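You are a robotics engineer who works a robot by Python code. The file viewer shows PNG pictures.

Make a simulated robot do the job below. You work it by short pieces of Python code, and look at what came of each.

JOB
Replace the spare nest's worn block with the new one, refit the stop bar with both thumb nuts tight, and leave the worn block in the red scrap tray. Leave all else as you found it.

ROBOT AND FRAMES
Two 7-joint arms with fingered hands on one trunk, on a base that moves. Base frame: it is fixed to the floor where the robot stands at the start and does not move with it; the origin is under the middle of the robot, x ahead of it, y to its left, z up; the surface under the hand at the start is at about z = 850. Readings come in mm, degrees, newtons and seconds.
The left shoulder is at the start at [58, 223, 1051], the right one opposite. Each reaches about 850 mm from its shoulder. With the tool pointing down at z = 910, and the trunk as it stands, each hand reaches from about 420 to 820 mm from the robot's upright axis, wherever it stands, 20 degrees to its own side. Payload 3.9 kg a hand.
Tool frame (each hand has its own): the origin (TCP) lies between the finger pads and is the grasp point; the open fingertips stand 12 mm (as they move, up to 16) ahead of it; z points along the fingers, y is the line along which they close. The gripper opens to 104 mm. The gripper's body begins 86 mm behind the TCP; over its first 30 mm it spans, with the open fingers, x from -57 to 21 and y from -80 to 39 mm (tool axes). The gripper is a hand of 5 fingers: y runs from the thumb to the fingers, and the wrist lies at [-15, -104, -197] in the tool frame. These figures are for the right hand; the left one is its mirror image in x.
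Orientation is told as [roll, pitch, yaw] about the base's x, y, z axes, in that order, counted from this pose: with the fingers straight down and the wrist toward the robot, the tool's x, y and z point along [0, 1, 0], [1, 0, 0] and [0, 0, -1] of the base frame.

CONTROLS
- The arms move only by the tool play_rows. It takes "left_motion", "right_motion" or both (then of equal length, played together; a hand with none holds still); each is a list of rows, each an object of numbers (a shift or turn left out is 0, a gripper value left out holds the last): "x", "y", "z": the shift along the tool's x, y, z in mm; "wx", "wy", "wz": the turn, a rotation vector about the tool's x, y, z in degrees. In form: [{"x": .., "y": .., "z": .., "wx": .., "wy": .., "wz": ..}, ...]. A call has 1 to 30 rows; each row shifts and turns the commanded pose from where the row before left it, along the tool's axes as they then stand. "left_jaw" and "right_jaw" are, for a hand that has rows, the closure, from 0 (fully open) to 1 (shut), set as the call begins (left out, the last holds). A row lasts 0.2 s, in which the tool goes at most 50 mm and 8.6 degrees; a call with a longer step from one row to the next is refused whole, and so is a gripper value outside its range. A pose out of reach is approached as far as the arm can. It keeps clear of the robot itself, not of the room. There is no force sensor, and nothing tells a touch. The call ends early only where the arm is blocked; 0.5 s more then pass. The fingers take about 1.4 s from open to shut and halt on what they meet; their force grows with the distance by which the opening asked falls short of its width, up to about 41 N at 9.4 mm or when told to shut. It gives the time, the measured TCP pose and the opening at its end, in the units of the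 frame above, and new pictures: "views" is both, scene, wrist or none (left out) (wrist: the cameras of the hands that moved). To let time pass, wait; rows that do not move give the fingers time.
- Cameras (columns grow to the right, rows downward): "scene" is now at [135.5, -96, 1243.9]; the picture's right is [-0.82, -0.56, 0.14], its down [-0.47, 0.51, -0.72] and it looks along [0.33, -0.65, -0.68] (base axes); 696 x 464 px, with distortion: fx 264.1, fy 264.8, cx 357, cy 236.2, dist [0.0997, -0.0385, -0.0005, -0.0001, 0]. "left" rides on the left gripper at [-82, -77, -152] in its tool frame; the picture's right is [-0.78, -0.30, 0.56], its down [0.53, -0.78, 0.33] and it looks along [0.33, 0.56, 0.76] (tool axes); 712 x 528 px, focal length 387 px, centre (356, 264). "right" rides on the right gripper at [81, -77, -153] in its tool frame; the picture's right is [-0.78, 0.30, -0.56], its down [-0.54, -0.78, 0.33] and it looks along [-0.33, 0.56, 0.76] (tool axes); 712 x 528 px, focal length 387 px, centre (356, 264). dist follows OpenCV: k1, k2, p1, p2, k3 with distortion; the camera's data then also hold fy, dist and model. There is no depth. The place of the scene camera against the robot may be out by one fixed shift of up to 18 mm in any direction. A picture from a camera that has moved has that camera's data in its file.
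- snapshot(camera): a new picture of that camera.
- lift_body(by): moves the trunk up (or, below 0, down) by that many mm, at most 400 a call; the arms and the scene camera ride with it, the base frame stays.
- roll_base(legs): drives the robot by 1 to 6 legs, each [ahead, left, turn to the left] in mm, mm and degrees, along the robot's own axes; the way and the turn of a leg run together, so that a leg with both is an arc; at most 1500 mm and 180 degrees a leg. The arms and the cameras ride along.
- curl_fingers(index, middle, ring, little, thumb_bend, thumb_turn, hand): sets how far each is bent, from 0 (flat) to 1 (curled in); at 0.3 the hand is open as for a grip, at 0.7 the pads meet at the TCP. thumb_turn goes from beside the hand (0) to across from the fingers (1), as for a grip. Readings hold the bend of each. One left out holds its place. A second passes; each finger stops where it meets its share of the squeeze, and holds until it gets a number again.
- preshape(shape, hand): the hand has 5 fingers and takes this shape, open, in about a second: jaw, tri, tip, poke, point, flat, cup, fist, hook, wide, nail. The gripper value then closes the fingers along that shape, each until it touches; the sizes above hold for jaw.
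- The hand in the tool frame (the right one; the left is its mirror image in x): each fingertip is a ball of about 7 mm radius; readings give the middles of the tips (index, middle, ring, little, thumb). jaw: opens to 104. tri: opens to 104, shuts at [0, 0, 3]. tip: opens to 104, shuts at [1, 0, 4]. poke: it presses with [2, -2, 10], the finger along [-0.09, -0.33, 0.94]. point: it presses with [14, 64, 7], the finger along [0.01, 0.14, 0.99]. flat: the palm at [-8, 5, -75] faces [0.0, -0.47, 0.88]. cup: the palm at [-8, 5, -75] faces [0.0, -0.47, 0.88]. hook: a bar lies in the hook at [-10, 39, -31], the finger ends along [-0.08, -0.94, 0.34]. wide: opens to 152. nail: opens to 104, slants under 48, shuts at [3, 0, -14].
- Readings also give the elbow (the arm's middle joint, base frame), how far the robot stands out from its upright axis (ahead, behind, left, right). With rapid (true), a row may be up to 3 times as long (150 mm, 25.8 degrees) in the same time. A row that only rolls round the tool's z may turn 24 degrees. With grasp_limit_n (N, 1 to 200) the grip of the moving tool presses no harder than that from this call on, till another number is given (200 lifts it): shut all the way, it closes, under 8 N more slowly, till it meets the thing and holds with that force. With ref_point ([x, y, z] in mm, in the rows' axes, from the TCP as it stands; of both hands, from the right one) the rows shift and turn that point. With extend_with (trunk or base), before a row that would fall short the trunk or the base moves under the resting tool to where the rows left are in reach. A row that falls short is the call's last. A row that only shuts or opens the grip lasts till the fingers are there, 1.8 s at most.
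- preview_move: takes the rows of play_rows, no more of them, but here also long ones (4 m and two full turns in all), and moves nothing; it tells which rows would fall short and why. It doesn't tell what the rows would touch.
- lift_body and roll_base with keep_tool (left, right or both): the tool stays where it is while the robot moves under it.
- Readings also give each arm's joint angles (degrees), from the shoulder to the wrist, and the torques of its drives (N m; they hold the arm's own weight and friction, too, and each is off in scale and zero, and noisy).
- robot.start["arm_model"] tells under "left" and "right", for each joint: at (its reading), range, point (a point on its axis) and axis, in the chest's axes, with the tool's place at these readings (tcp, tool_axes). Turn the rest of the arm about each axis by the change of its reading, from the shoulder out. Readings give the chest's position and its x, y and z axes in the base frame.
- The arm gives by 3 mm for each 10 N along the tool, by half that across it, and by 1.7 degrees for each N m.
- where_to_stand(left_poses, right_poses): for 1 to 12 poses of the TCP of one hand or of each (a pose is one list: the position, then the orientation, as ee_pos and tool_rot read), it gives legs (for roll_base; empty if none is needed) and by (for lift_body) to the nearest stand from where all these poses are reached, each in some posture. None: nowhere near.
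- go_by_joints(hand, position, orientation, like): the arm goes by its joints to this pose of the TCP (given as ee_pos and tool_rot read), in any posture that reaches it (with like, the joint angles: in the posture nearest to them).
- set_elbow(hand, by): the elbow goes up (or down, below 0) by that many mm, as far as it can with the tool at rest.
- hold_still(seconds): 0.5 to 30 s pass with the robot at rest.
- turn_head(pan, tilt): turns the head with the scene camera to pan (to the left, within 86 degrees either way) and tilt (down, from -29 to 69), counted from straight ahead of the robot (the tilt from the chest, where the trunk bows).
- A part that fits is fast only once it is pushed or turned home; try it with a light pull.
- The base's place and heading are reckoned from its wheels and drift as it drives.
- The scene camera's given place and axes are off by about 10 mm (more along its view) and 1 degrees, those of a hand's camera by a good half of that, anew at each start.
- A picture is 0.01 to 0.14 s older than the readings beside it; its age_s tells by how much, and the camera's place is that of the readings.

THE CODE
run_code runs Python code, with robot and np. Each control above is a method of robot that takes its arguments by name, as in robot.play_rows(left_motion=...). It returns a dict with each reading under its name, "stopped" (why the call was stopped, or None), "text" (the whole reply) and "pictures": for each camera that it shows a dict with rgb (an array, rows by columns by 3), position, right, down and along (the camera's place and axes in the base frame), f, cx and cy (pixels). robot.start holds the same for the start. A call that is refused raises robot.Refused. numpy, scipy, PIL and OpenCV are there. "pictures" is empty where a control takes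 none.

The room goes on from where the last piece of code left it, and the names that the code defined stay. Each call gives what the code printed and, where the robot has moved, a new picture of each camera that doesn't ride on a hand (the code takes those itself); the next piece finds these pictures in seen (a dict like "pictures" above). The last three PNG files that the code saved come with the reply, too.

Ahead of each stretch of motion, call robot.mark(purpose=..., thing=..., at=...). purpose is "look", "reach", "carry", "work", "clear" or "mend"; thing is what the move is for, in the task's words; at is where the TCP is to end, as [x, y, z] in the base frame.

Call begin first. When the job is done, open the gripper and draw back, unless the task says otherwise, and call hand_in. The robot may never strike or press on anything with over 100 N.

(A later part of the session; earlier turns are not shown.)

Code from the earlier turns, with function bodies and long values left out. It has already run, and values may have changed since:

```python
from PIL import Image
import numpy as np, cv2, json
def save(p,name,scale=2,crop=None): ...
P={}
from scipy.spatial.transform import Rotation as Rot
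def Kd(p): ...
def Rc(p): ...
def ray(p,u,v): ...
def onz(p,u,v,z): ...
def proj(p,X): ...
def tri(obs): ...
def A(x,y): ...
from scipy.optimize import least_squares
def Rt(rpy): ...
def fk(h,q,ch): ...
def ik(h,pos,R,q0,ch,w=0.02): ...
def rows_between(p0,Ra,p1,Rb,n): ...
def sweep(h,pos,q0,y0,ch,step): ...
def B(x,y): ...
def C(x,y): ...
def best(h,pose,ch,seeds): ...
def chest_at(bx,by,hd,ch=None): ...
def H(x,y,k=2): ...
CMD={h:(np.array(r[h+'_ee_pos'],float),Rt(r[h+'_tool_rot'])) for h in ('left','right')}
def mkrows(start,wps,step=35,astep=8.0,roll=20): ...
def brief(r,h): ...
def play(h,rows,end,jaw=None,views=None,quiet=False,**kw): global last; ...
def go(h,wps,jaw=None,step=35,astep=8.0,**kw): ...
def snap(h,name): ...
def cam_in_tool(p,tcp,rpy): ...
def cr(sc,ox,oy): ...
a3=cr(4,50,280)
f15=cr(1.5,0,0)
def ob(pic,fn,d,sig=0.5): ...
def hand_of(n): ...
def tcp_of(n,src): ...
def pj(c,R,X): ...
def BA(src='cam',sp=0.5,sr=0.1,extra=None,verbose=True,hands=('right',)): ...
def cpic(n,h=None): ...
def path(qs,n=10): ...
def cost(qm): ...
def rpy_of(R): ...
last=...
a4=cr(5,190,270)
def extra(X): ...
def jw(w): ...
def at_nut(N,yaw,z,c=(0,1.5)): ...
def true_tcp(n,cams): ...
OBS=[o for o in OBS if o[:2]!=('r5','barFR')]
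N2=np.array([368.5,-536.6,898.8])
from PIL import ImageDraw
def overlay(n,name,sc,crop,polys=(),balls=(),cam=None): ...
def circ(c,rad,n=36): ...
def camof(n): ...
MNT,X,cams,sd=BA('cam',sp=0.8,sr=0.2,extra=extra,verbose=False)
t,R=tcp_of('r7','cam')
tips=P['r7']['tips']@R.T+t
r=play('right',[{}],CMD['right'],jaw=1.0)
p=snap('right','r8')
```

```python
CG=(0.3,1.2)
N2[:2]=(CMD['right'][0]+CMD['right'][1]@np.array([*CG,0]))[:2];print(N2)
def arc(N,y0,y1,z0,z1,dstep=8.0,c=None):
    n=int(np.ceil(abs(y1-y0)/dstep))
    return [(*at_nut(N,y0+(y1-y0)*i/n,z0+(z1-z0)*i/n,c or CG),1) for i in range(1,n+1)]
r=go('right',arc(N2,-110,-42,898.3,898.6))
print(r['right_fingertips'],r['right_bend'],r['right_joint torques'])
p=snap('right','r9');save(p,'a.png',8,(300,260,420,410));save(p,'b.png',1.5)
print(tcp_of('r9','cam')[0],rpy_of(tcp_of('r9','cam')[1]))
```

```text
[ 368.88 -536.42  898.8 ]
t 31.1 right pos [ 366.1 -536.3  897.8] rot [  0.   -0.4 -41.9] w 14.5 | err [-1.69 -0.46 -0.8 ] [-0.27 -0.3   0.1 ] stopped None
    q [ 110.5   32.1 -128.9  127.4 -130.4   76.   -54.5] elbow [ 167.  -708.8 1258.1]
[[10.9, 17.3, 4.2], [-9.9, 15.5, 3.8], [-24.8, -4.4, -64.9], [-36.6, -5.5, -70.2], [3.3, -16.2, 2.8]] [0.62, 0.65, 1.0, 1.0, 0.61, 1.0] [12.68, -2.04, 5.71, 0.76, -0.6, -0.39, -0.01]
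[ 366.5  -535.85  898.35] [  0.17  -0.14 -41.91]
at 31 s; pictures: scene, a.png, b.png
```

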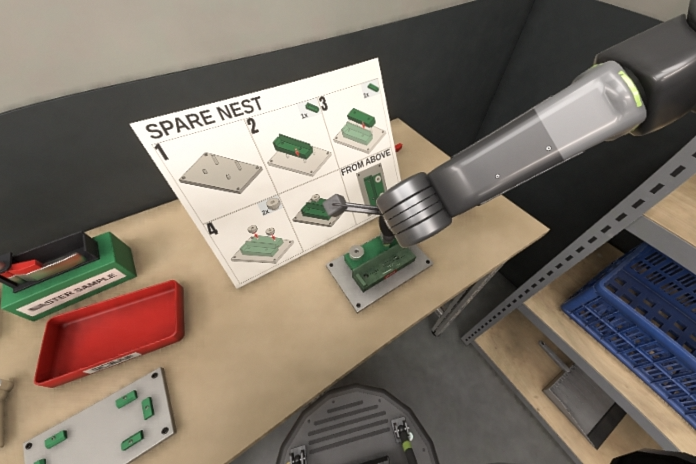

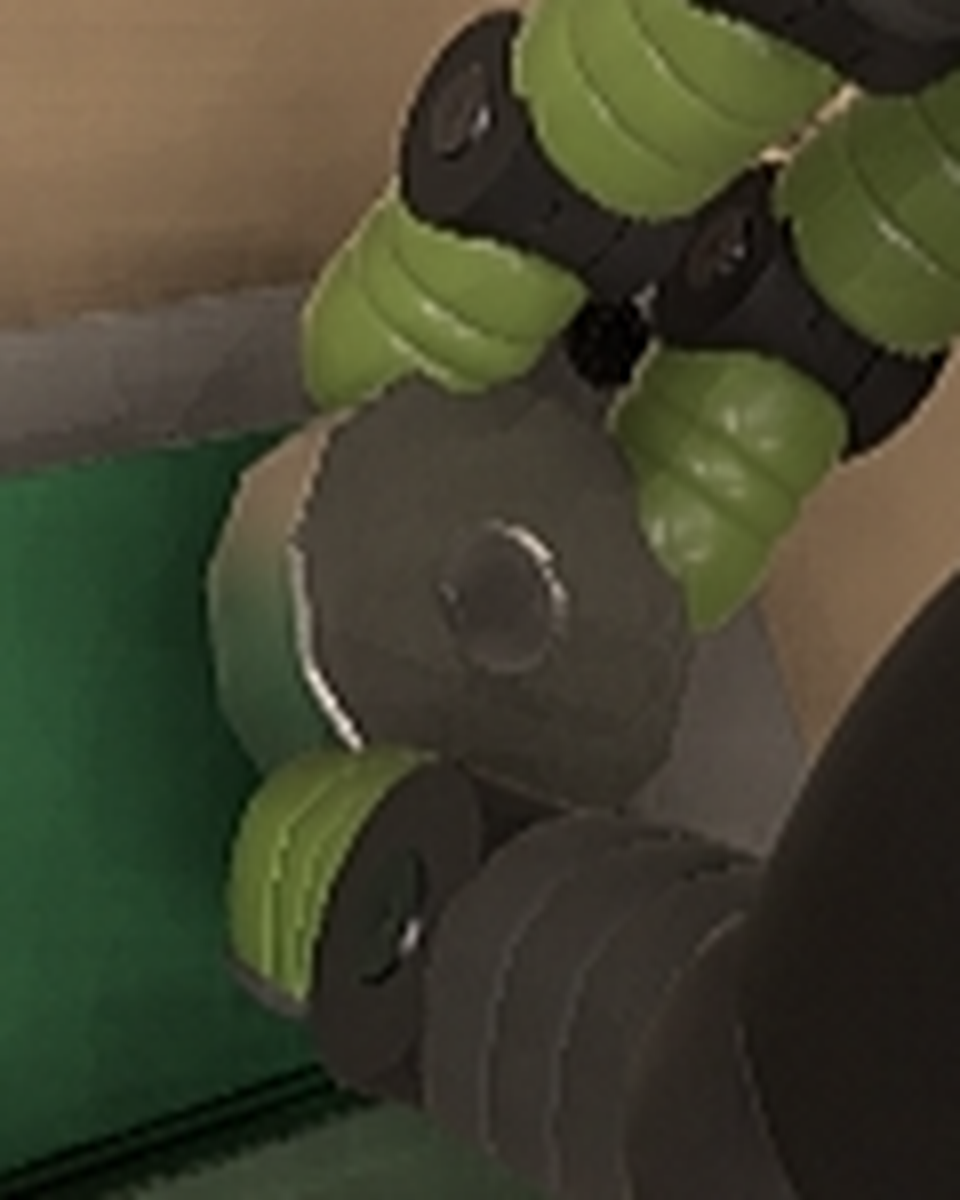

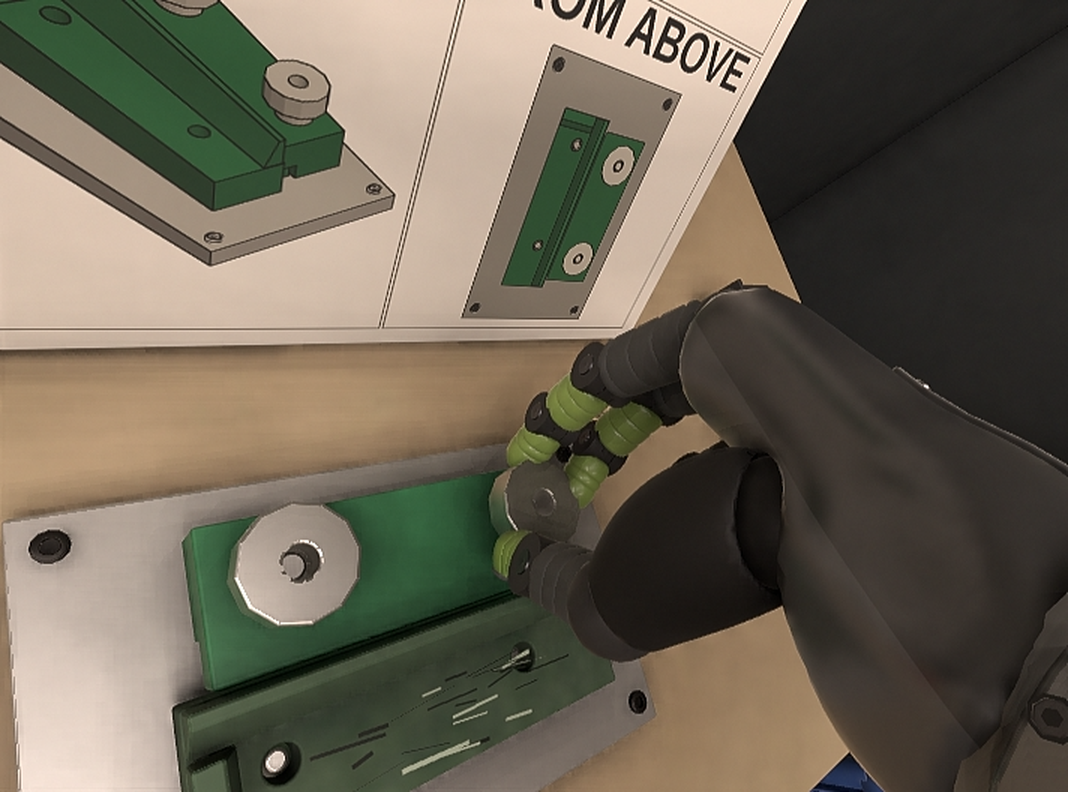

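```python
save(P['r9'],'a.png',4,(0,290,260,528))
save(P['r9'],'b.png',5,(290,20,470,230))
save(P['r9'],'c.png',6,(300,380,460,510))
```

```text
at 31 s; pictures: a.png, b.png, c.png
```

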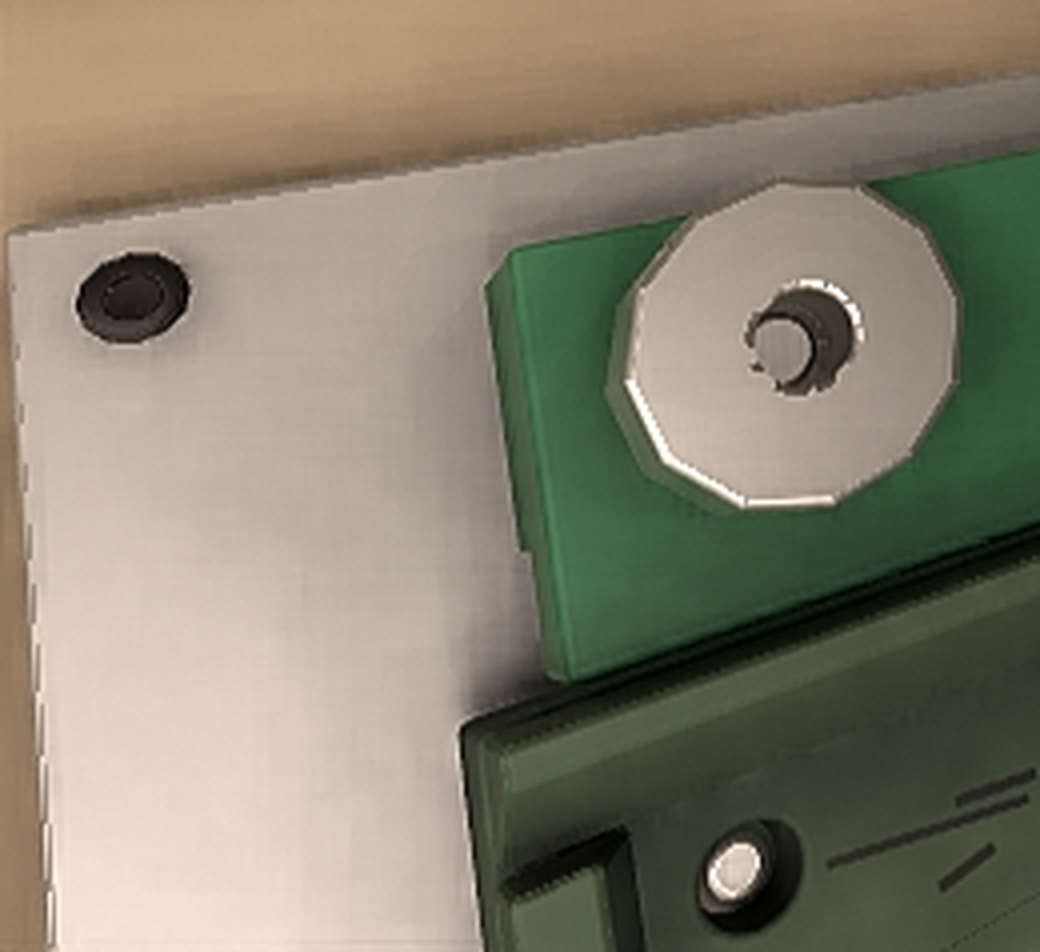

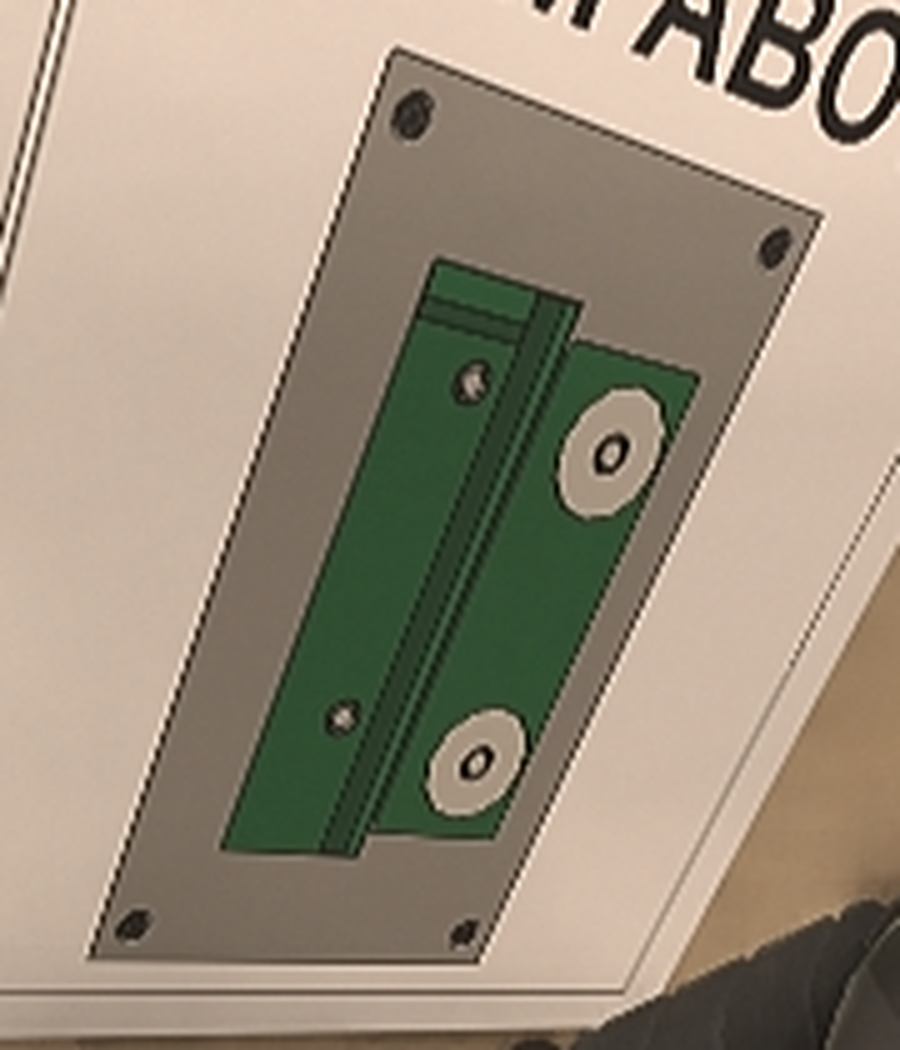

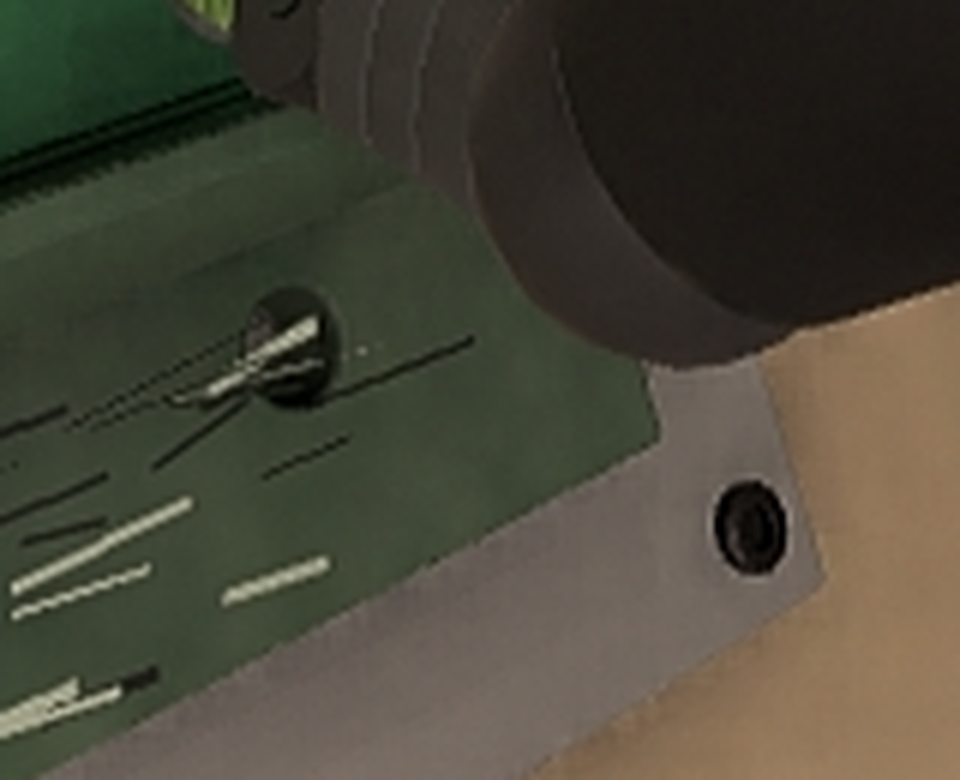

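```python
ob('r9',cr(4,0,290),dict(BL=(133,297),pBL=(8,235),barBL=(513,251),barFL=(563,682),nut1=(803,336),stud1=(780,349),holeL=(750,875),dowL=(733,869)))
ob('r9',cr(5,290,20),dict(d1=(133,925),d2=(464,934),d3=(412,116),d4=(774,247),dn1=(611,454),dn2=(477,763)),0.6)
ob('r9',cr(6,300,380),dict(FR=(750,527),pFR=(825,584),blkFRt=(662,441),holeR=(291,347)))
ob('r3',a3,dict(barBL=(80,693),stud1=(347,695)))
ob('r4',a4,dict(stud1=(368,1186)),1.2)
ob('r9',cr(8,300,260),dict(BR=(607,343)),0.8)
MNT,X,cams,sd=BA('cam',sp=0.8,sr=0.2,extra=extra)
for k in X:
    if k[0]!='d': print(k,X[k],sd[k])
def cray(cam,u,v):
    c,R=cam;w=R@np.array([(u-356)/386.7,(v-264)/386.7,1]);return c,w/np.linalg.norm(w)
def conz(cam,u,v,z):
    c,w=cray(cam,u,v);return c+w*(z-c[2])/w[2]
def on_axis(cam,u,v,N):
    c,w=cray(cam,u,v);t=(np.array(N[:2])-c[:2])@w[:2]/(w[:2]@w[:2]);return c+w*t
print('nut2 now',on_axis(cams['r9'],*cr(8,300,260)(505,597),X['nut2']))
print('BL',conz(cams['r9'],*cr(4,0,290)(133,297),X['BR'][2]),'holeL',conz(cams['r9'],*cr(4,0,290)(750,875),X['holeR'][2]))
t,R=true_tcp('r9',cams);print(t,rpy_of(R),'nut in tool',R.T@(X['nut2']-t))
```

```text
cost 19.7 rms 0.24 mount [ 2.79 -3.81  0.41  0.93 -0.1  -0.1 ] sd [1.06 1.16 1.33 0.24 0.18 0.24]
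   r1 [-0.55  0.32 -0.02  0.04 -0.01  0.08]
   r2 [ 0.66  0.37  0.07  0.04  0.01 -0.04]
   r3 [-0.01  0.12  0.39  0.01  0.03  0.03]
   r4 [ 0.42 -0.49 -0.51  0.01  0.07  0.01]
   r5 [-0.72 -0.68  0.19 -0.01  0.04  0.  ]
   r9 [ 0.17  0.3  -0.14 -0.03 -0.16  0.04]
BR [ 389.46 -584.81  858.65] [0.56 0.73 1.17]
FR [ 287.47 -581.29  858.55] [0.65 0.93 1.16]
barBL [ 389.03 -441.35  879.58] [0.99 1.07 1.17]
barBR [ 384.87 -556.03  879.65] [0.59 0.75 1.14]
barFR [ 346.39 -555.05  879.67] [0.6  0.81 1.16]
blkFRt [ 304.39 -560.62  875.41] [0.64 0.89 1.13]
cardBR [ 443.81 -658.13  852.92] [0.79 0.96 1.47]
fenceR [ 343.23 -561.17  890.32] [0.58 0.79 1.15]
fenceRb [ 333.01 -561.39  875.47] [0.64 0.83 1.16]
holeR [ 325.32 -526.44  875.4 ] [0.68 0.9  1.15]
nut1 [ 372.59 -460.17  898.39] [0.89 1.   1.14]
nut2 [ 370.04 -536.26  898.29] [0.62 0.78 1.12]
pBR [ 397.71 -593.42  857.21] [0.57 0.72 1.18]
pFR [ 278.8  -589.49  857.31] [0.67 0.95 1.17]
stud1 [ 372.73 -460.28  889.48] [0.9  1.01 1.48]
tcorner [ 745.72 -888.78  846.36] [7.53 4.94 4.65]
nut2 now [ 370.18 -536.25  898.94]
BL [ 395.54 -412.84  858.65] holeL [ 327.81 -451.69  875.4 ]
[ 366.67 -535.55  898.21] [  0.25  -0.28 -41.87] nut in tool [ 1.73  2.98 -0.06]
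at 31 s; pictures: none, as the robot has not moved
```

```python
def apply_rows(start,rows,ref=(0,0,0)):
    p,R=start;ref=np.array(ref,float)
    for o in rows:
        c=p+R@ref+R@np.array([o.get('x',0),o.get('y',0),o.get('z',0)])
        R=R@Rot.from_rotvec(np.radians([o.get('wx',0),o.get('wy',0),o.get('wz',0)])).as_matrix();p=c-R@ref
    return p,R
def yaw_of(R): return rpy_of(R)[2]
def shift_row(R,d,wz=0):
    v=R.T@np.array(d,float);return dict(x=float(v[0]),y=float(v[1]),z=float(v[2]),wz=float(wz))
REF=[CG[0],CG[1],0]
def centre(h='right'): return CMD[h][0]+CMD[h][1]@np.array(REF)
def swing_rows(y0,y1,d_first=(0,0,0),d_last=(0,0,0),mid=20):
    sg=np.sign(y1-y0);tot=abs(y1-y0);n=max(0,int(np.ceil((tot-16)/mid)))
    rows=[shift_row(Rt([0,0,y0]),d_first,-sg*8)]
    rows+=[dict(wz=float(-sg*(tot-16)/n))]*n
    rows+=[shift_row(Rt([0,0,y1-sg*8]),d_last,-sg*8)]
    return rows
YAW=-42
def regrip(y1,C,lift=2.5,w=34,quiet=False):
    global YAW
    d=np.array(C)-centre()
    rows=[{}]+swing_rows(YAW,y1,(0,0,lift),d-np.array([0,0,lift]),22)
    r=play('right',rows,apply_rows(CMD['right'],rows,REF),jaw=jw(w),ref_point=REF,quiet=quiet);YAW=y1;return r
def turn(y1,C,jaw,mid=16,quiet=False,**kw):
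    global YAW
    d=np.array(C)-centre()
    rows=[{}]+swing_rows(YAW,y1,d*0.3,d*0.7,mid)
    r=play('right',rows,apply_rows(CMD['right'],rows,REF),jaw=jaw,ref_point=REF,quiet=quiet,**kw);YAW=y1;return r
rows=[{}]+swing_rows(-42,-150,(0,0,2.5),(0,0,-2),22)+swing_rows(-150,5,mid=16)
print(robot.preview_move(right_motion=rows,ref_point=REF)['text'])
def report(n):
    t,R=tcp_of(n,'cam');print('  cam-cmd',t-CMD[hand_of(n)][0],'rpy',rpy_of(R),'tips',P[n]['tips'][[0,1,4]].tolist())
r=regrip(-150,[369.0,-537.0,899.0])
p=snap('right','r10');report('r10');save(p,'a.png',1.5);save(p,'b.png',8,(300,260,420,410))
```

```text
every row is in reach
right fingertips at the last pose, as now bent (base frame): [[383.0, -524.0, 895.0], [383.0, -545.0, 896.0], [364.0, -562.0, 964.0], [366.0, -574.0, 969.0], [351.0, -535.0, 897.0]]
t 34.0 right pos [ 369.8 -537.3  901.4] rot [   0.2   -0.3 -150.5] w 34.1 | err [-0.09 -1.16  2.4 ] [-0.32  0.16 -0.5 ] stopped None
    q [  98.9   17.5 -115.5   86.4  -72.7  103.5   13.3] elbow [ 234.2 -651.1 1212.6]
  cam-cmd [ 3.45 -1.84  1.63] rpy [   0.16   -0.05 -150.56] tips [[9.0, 24.0, 3.9], [-8.5, 21.6, 3.1], [0.7, -25.0, 3.2]]
at 34 s; pictures: scene, a.png, b.png
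```

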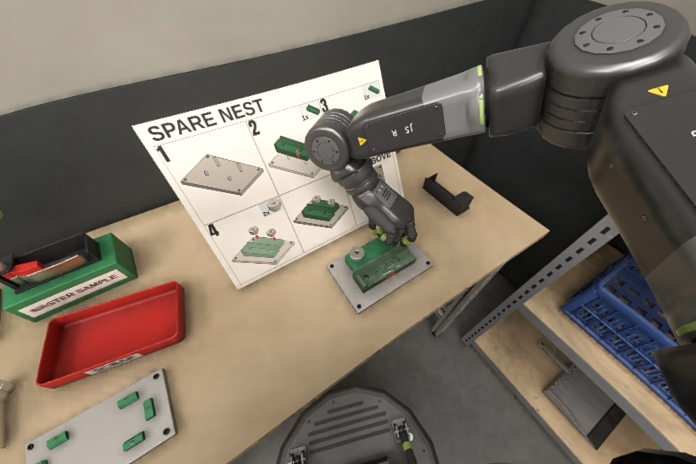

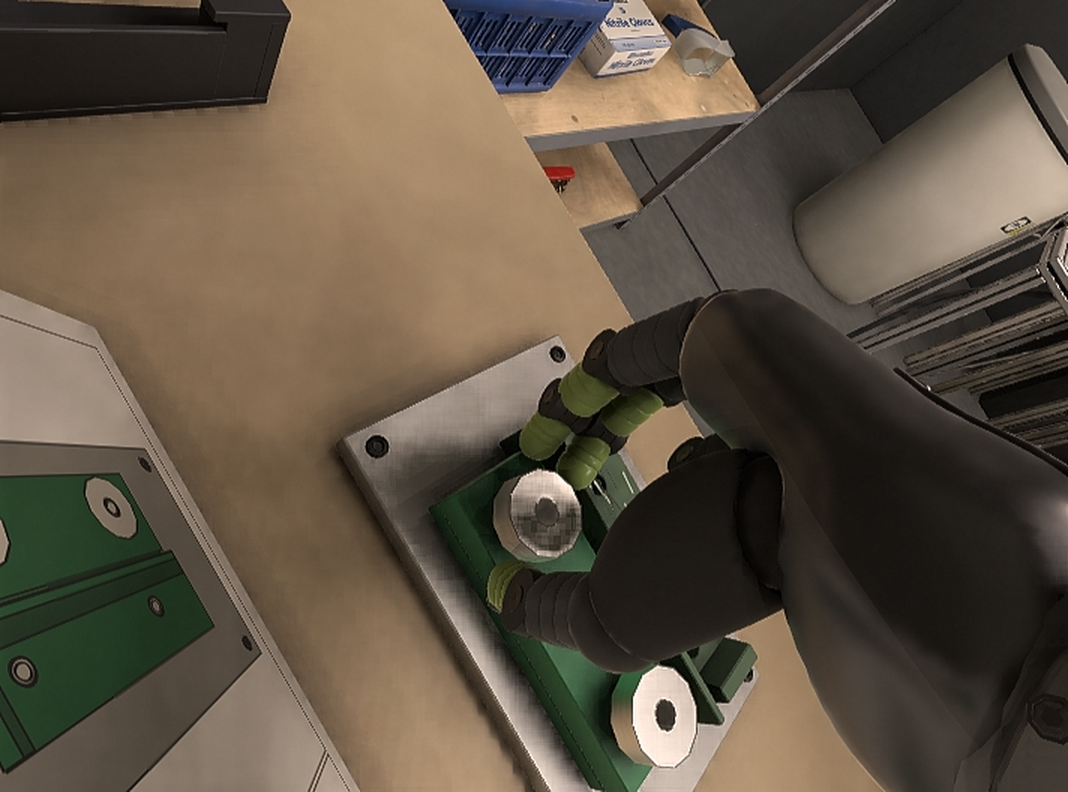

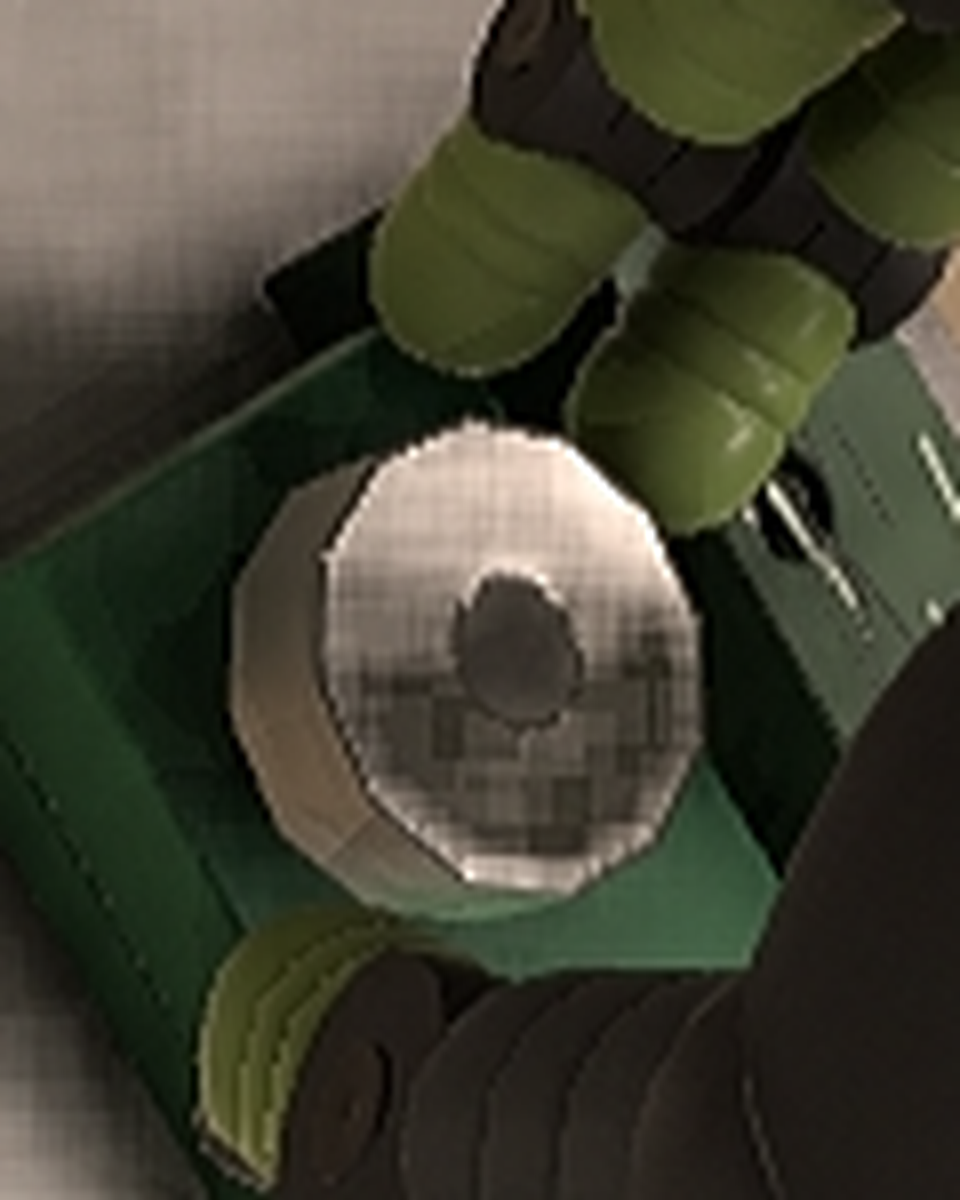

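```python
def blob(n,u,v,rad=9):
    g=P[n]['rgb'].astype(float).mean(2);x0,y0=int(round(u)),int(round(v))
    ys,xs=np.mgrid[max(0,y0-rad):min(528,y0+rad+1),max(0,x0-rad):min(712,x0+rad+1)];w=g[ys,xs]
    lo,hi=np.percentile(w,3),np.percentile(w,70);th=(lo+hi)/2
    m=(w<th).astype(np.uint8);nl,lab=cv2.connectedComponents(m)
    d=(xs-u)**2+(ys-v)**2;k=lab.ravel()[np.argmin(np.where(m>0,d,1e9))]
    from scipy.ndimage import binary_fill_holes
    mm=binary_fill_holes(lab==k);return xs[mm].mean(),ys[mm].mean()
def pnp(n,pts,sp=2.0,sr=0.25,pr=True):
    t0,R0_=tcp_of(n,'cam');m=MNT[hand_of(n)];Xs=np.array([a[0] for a in pts]);uv=np.array([a[1] for a in pts])
    def g(x):
        R=Rot.from_rotvec(np.radians(x[3:])).as_matrix()@R0_;t=t0+x[:3];return t,R
    def f(x):
        t,R=g(x);return np.r_[((pj(t+R@m[0],R@m[1],Xs)-uv)/0.4).ravel(),x[:3]/sp,x[3:]/sr]
    so=least_squares(f,np.zeros(6));t,R=g(so.x);cams[n]=(t+R@m[0],R@m[1])
    if pr: print(n,'pnp',t,rpy_of(R),'delta',so.x,'res',so.fun[:-6]*0.4)
    return t,R
pts=[(X['BR'],blob('r10',*f15(376,446),13)),(X['FR'],blob('r10',*f15(557,354),8)),(X['nut1'],f15(665,714)),(X['barBR'],f15(441,505)),(X['dn2'],f15(112,507)),(X['d1'],f15(247,643))]
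pts=pts[:3]+[(X['dn2'],f15(112,507)),(X['d2'],f15(145,465)),(X['d1'],f15(247,643))]
t,R=pnp('r10',pts);print('cmd',CMD['right'][0])
print('nut',on_axis(cams['r10'],*cr(8,300,260)(517,645),X['nut2']))
tips=P['r10']['tips']@R.T+t;print(tips[[0,1,4]])
fe=[X['fenceR'],X['fenceR']+[3.9,123,0]]
overlay('r10','a.png',8,(300,260,420,410),[circ(X['nut2']+[0,0,.6],15),fe],[(tips[0],7),(tips[1],7),(tips[4],8)],cams['r10'])
print(last['right_joint torques'])
```

```text
r10 pnp [ 372.42 -536.45  900.58] [   0.1    -0.04 -150.5 ] delta [-0.92  1.53 -0.05  0.06  0.03  0.07] res [-0.23 -0.1  -0.19  0.07 -0.01  0.15 -0.48  0.06  0.42 -0.09  0.47 -0.05]
cmd [ 369.89 -536.14  899.  ]
nut [ 370.03 -536.3   898.89]
[[ 355.97 -556.11  896.71]
 [ 349.44 -539.69  897.48]
 [ 394.53 -524.75  897.37]]
[13.39, -1.18, 5.2, 0.74, 0.98, 0.17, -0.03]
at 34 s; pictures: a.png
```

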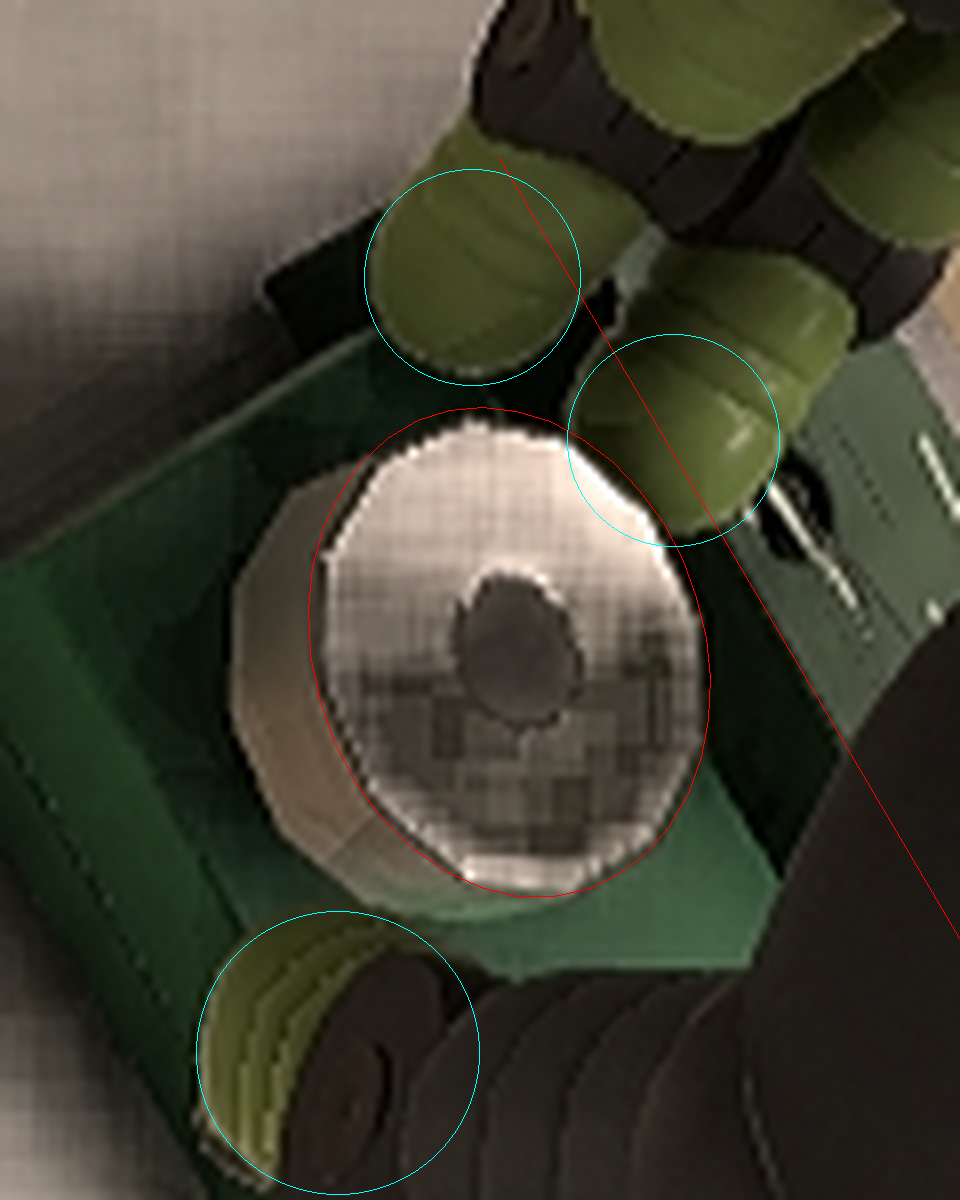

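```python
ET=dict(y=[-150,-105,-42,10],ex=[2.3,1.2,-1.1,-1.8],ey=[0,0.8,0.3,-0.3],ez=[0.8,-0.2,-0.4,-0.4])
def E(y): return np.array([np.interp(y,ET['y'],ET[k]) for k in ('ex','ey','ez')])
def gp(N,y,z):
    p,R=at_nut(N,y,z,CG);return p-E(y),R
def stroke(N,y1,z0,z1,jaw,pre=True,**kw):
    global YAW
    y0=YAW;n=int(np.ceil(abs(y1-y0)/8.5))
    wps=[(*gp(N,y0+(y1-y0)*i/n,z0+(z1-z0)*i/n),1) for i in range(1,n+1)]
    rows,end=mkrows(CMD['right'],wps)
    r=play('right',([{}] if pre else [])+rows,end,jaw=jaw,**kw);YAW=y1;return r
NT2=np.array([370.05,-536.25])
r=stroke(NT2,0,899.2,900.8,jw(21))
p=snap('right','r11');report('r11');save(p,'a.png',1.5);save(p,'b.png',8,(300,260,420,410));print(r['right_joint torques'])
```

```text
t 38.7 right pos [ 368.6 -537.4  899.9] rot [0.1 0.1 0.2] w 23.0 | err [-1.92 -1.03 -1.3 ] [0.1 0.1 0.2] stopped None
    q [ 106.6   50.4 -124.3  127.3 -136.    49.2 -105.1] elbow [  83.4 -761.2 1221.6]
  cam-cmd [-4.19 -0.39 -0.83] rpy [0.14 0.18 0.22] tips [[8.0, 18.0, 4.2], [-9.0, 16.9, 3.6], [-0.6, -19.8, 3.1]]
[12.9, -1.65, 6.99, 0.48, -0.92, -0.31, 0.04]
at 39 s; pictures: scene, a.png, b.png
```

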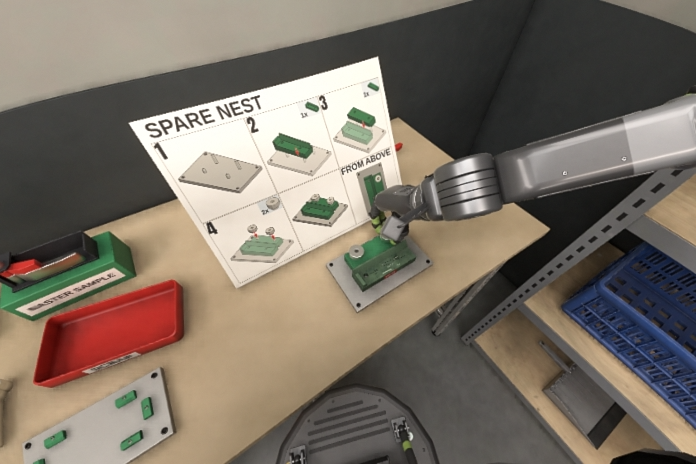

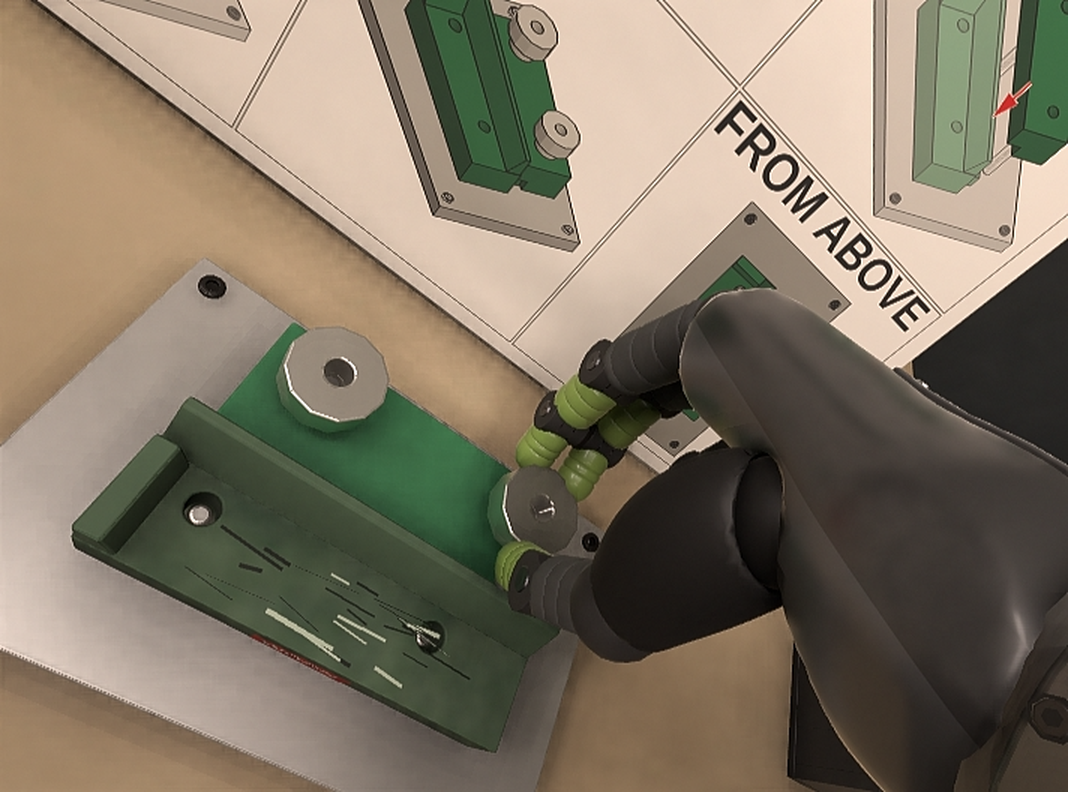

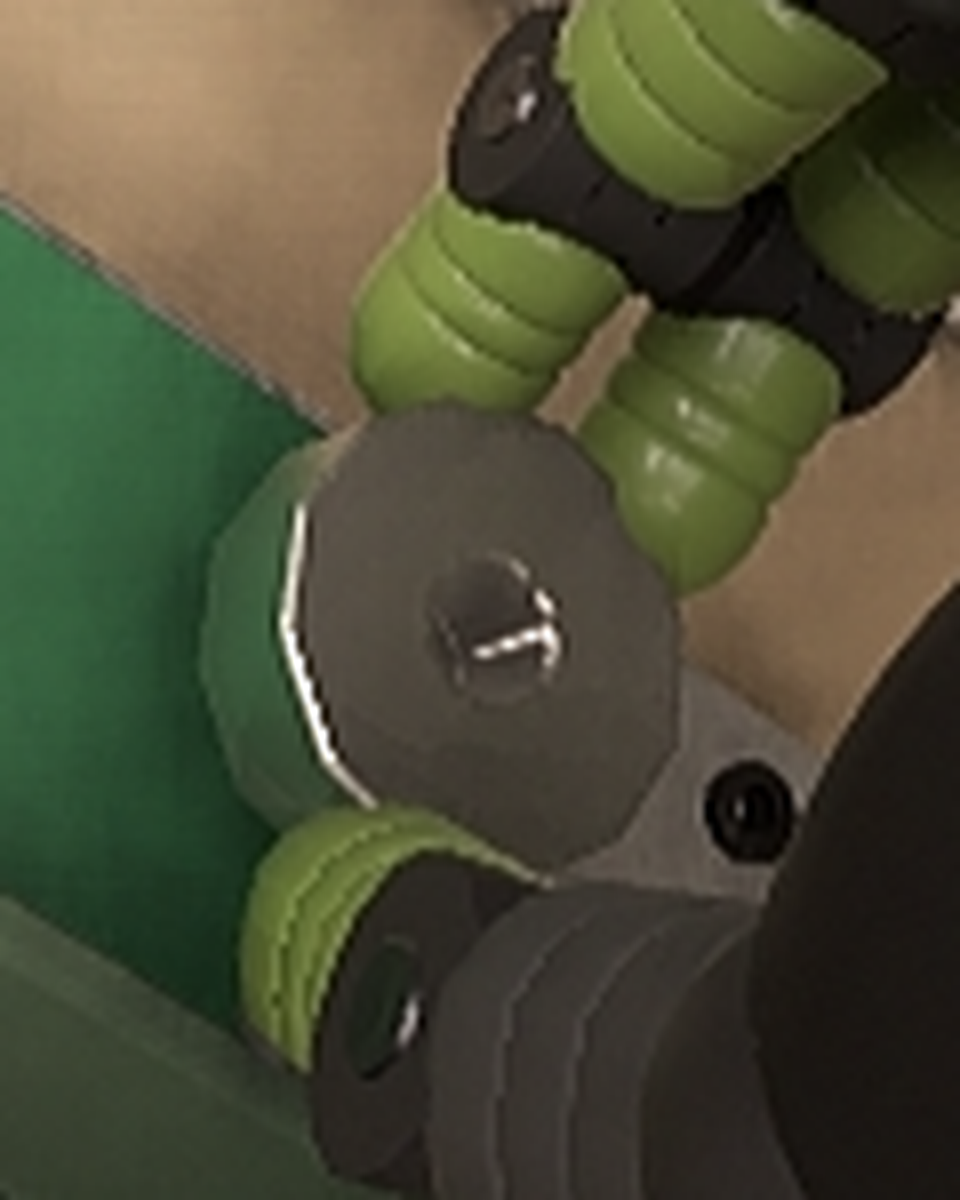

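```python
ob('r10',lambda u,v:(u,v),dict(BR=blob('r10',*f15(376,446),13),FR=blob('r10',*f15(557,354),8)))
ob('r10',f15,dict(nut1=(665,714),dn2=(112,507),d2=(145,465),d1=(247,643)),0.7)
ob('r11',lambda u,v:(u,v),dict(BL=blob('r11',*f15(211,286),15),BR=blob('r11',*f15(590,542),9),d3=blob('r11',*f15(750,219),7),d4=blob('r11',*f15(834,304),7),d1=blob('r11',*f15(674,444),7)))
ob('r11',f15,dict(nut1=(339,372),holeL=(202,509),holeR=(429,636),blkFRt=(496,752),barBL=(293,323),pBL=(205,259),dowL=(200,515)),0.7)
MNT,X,cams,sd=BA('cam',sp=1.0,sr=0.15,extra=extra)
for k in X:
    if k[0]!='d' or k[1]=='o': print(k,X[k],sd[k])
for n,uv in (('r9',(505,597)),('r10',(517,645)),('r11',(492,628))):
    t,R=true_tcp(n,cams);print(n,t,rpy_of(R),'nut',on_axis(cams[n],*cr(8,300,260)(*uv),X['nut2']))
print(CMD['right'][0])
```

```text
cost 419.0 rms 4.53 mount [ 1.59 -4.12  2.01  1.26 -0.06 -0.29] sd [0.87 0.9  1.09 0.21 0.14 0.23]
   r1 [-0.77  0.35 -0.26 -0.02  0.    0.01]
   r10 [-0.45  0.18 -0.01  0.01 -0.01 -0.01]
   r11 [ 1.06 -0.47 -0.32  0.15 -0.06  0.18]
   r2 [ 0.19  0.62  0.21 -0.01  0.06 -0.04]
   r3 [-0.13  0.45  0.56  0.    0.06  0.01]
   r4 [ 0.81 -0.63 -0.47 -0.01  0.03 -0.03]
   r5 [-0.27 -1.16  0.27 -0.03 -0.02 -0.04]
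   r9 [-0.33  0.52  0.02 -0.05 -0.03  0.02]
  outlier ('r11', 'd1') [-54.97 -43.46]
BL [ 394.2  -413.71  858.1 ] [1.04 0.97 1.09]
BR [ 389.1  -585.69  858.06] [0.5  0.55 1.06]
FR [ 287.21 -582.6   857.93] [0.61 0.7  1.06]
barBL [ 387.93 -442.15  878.59] [0.89 0.85 1.06]
barBR [ 384.38 -556.88  878.67] [0.52 0.56 1.03]
barFR [ 345.9  -556.08  878.69] [0.53 0.6  1.06]
blkFRt [ 303.96 -561.85  874.4 ] [0.56 0.65 1.03]
cardBR [ 443.78 -658.61  852.5 ] [0.79 0.95 1.37]
dowL [ 326.89 -452.67  868.4 ] [0.85 0.85 1.36]
fenceR [ 342.76 -562.19  889.32] [0.51 0.58 1.05]
fenceRb [ 332.59 -562.49  874.46] [0.57 0.61 1.06]
holeL [ 327.09 -452.63  875.34] [0.85 0.85 1.31]
holeR [ 324.73 -527.5   874.34] [0.59 0.65 1.05]
nut1 [ 371.69 -461.07  897.16] [0.78 0.78 1.  ]
nut2 [ 369.43 -537.15  897.12] [0.54 0.57 1.  ]
pBL [ 402.54 -405.5   856.5 ] [1.09 1.01 1.12]
pBR [ 397.4  -594.21  856.5 ] [0.53 0.58 1.08]
pFR [ 278.59 -590.85  856.61] [0.63 0.73 1.08]
stud1 [ 371.78 -461.17  888.26] [0.79 0.79 1.39]
tcorner [ 748.03 -888.53  846.46] [7.37 5.   4.46]
r9 [ 366.17 -535.34  898.38] [  0.15  -0.2  -41.89] nut [ 369.62 -537.14  897.89]
r10 [ 372.89 -537.8   900.63] [   0.16   -0.03 -150.57] nut [ 369.41 -537.23  897.65]
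r11 [ 367.38 -537.22  900.06] [0.28 0.12 0.4 ] nut [ 369.7  -536.88  898.04]
[ 370.52 -536.37  901.2 ]
at 39 s; pictures: none, as the robot has not moved
```

```python
OBS=[o for o in OBS if o[:2]!=('r11','d1')]
MNT,X,cams,sd=BA('cam',sp=1.0,sr=0.15,extra=extra)
print({k:X[k] for k in ('nut1','nut2','fenceR','BR','barBR','stud1')})
for n,uv in (('r9',(505,597)),('r10',(517,645)),('r11',(492,628))):
    t,R=true_tcp(n,cams);print(n,t,rpy_of(R),'nut',on_axis(cams[n],*cr(8,300,260)(*uv),X['nut2']))
ET=dict(y=[-150,-105,-42,0,15],ex=[2.0,1.2,-1.3,-2.8,-3.0],ey=[-0.3,0.5,0.3,-0.5,-0.6],ez=[0.3,-0.2,-0.4,-0.8,-0.8])
def regrip(N,y1,z,lift=3.5,w=34,**kw):
    global YAW
    pe,Re=gp(N,y1,z);d=pe+Re@np.array(REF)-centre()
    up=np.array([0,0,lift])
    rows=[shift_row(CMD['right'][1],up),{}]+swing_rows(YAW,y1,d*np.array([.5,.5,0]),d*np.array([.5,.5,1])-up,22)
    r=play('right',rows,apply_rows(CMD['right'],rows,REF),jaw=jw(w),ref_point=REF,**kw);YAW=y1;return r
NT2=X['nut2'][:2].copy()
r=regrip(NT2,-130,898.0)
p=snap('right','r12');report('r12');save(p,'a.png',8,(300,260,420,410))
r=stroke(NT2,0,898.2,899.6,jw(21))
p=snap('right','r13');report('r13');save(p,'b.png',8,(300,260,420,410));print(r['right_joint torques'])
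```

```text
cost 31.0 rms 0.28 mount [ 1.59 -3.82  1.93  1.18 -0.09 -0.29] sd [0.86 0.9  1.09 0.2  0.14 0.23]
   r1 [-0.76  0.35 -0.17 -0.    0.    0.03]
   r10 [-0.42  0.26  0.08  0.   -0.02  0.02]
   r11 [ 0.96 -0.49 -0.24  0.09 -0.04  0.09]
   r2 [ 0.21  0.62  0.15  0.01  0.05 -0.04]
   r3 [-0.11  0.41  0.47  0.01  0.05  0.01]
   r4 [ 0.8  -0.66 -0.49 -0.01  0.04 -0.01]
   r5 [-0.27 -1.13  0.27 -0.03 -0.   -0.02]
   r9 [-0.32  0.51 -0.07 -0.05 -0.05  0.01]
  outlier ('r11', 'BR') [-1.64 -0.73]
{'nut1': array([ 371.74, -461.08,  897.28]), 'nut2': array([ 369.43, -537.12,  897.18]), 'fenceR': array([ 342.75, -562.14,  889.28]), 'BR': array([ 389.03, -585.65,  857.94]), 'barBR': array([ 384.35, -556.85,  878.63]), 'stud1': array([ 371.85, -461.17,  888.42])}
r9 [ 366.18 -535.34  898.28] [  0.16  -0.22 -41.91] nut [ 369.64 -537.1   897.87]
r10 [ 372.92 -537.72  900.71] [   0.17   -0.03 -150.55] nut [ 369.42 -537.16  897.75]
r11 [ 367.29 -537.24  900.13] [0.23 0.14 0.31] nut [ 369.63 -536.92  898.1 ]
t 41.6 right pos [ 368.9 -536.9  900.1] rot [  -0.1   -0.7 -130.2] w 34.4 | err [ 0.57 -0.84  2.18] [-0.47  0.53 -0.2 ] stopped None
    q [ 100.    17.1 -116.7   93.7  -82.3  102.9    1.2] elbow [ 238.6 -652.3 1222. ]
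  cam-cmd [3.99 0.37 1.9 ] rpy [   0.11   -0.44 -130.41] tips [[8.8, 24.4, 4.4], [-7.9, 23.1, 3.3], [-0.3, -25.4, 2.7]]
t 45.9 right pos [ 369.  -536.9  899.5] rot [ 0.  -0.1  0.2] w 24.0 | err [-2.03  0.02 -0.9 ] [ 0.  -0.1  0.2] stopped None
    q [ 105.6   50.6 -123.7  127.3 -136.7   49.5 -104.9] elbow [  83.  -762.7 1222.6]
  cam-cmd [-3.98  0.47 -0.31] rpy [ 0.09 -0.01  0.01] tips [[7.6, 18.8, 4.1], [-8.7, 18.8, 3.5], [0.3, -19.4, 3.0]]
[12.1, -1.87, 6.8, 0.68, -0.71, -0.52, 0.06]
at 46 s; pictures: scene, a.png, b.png
```

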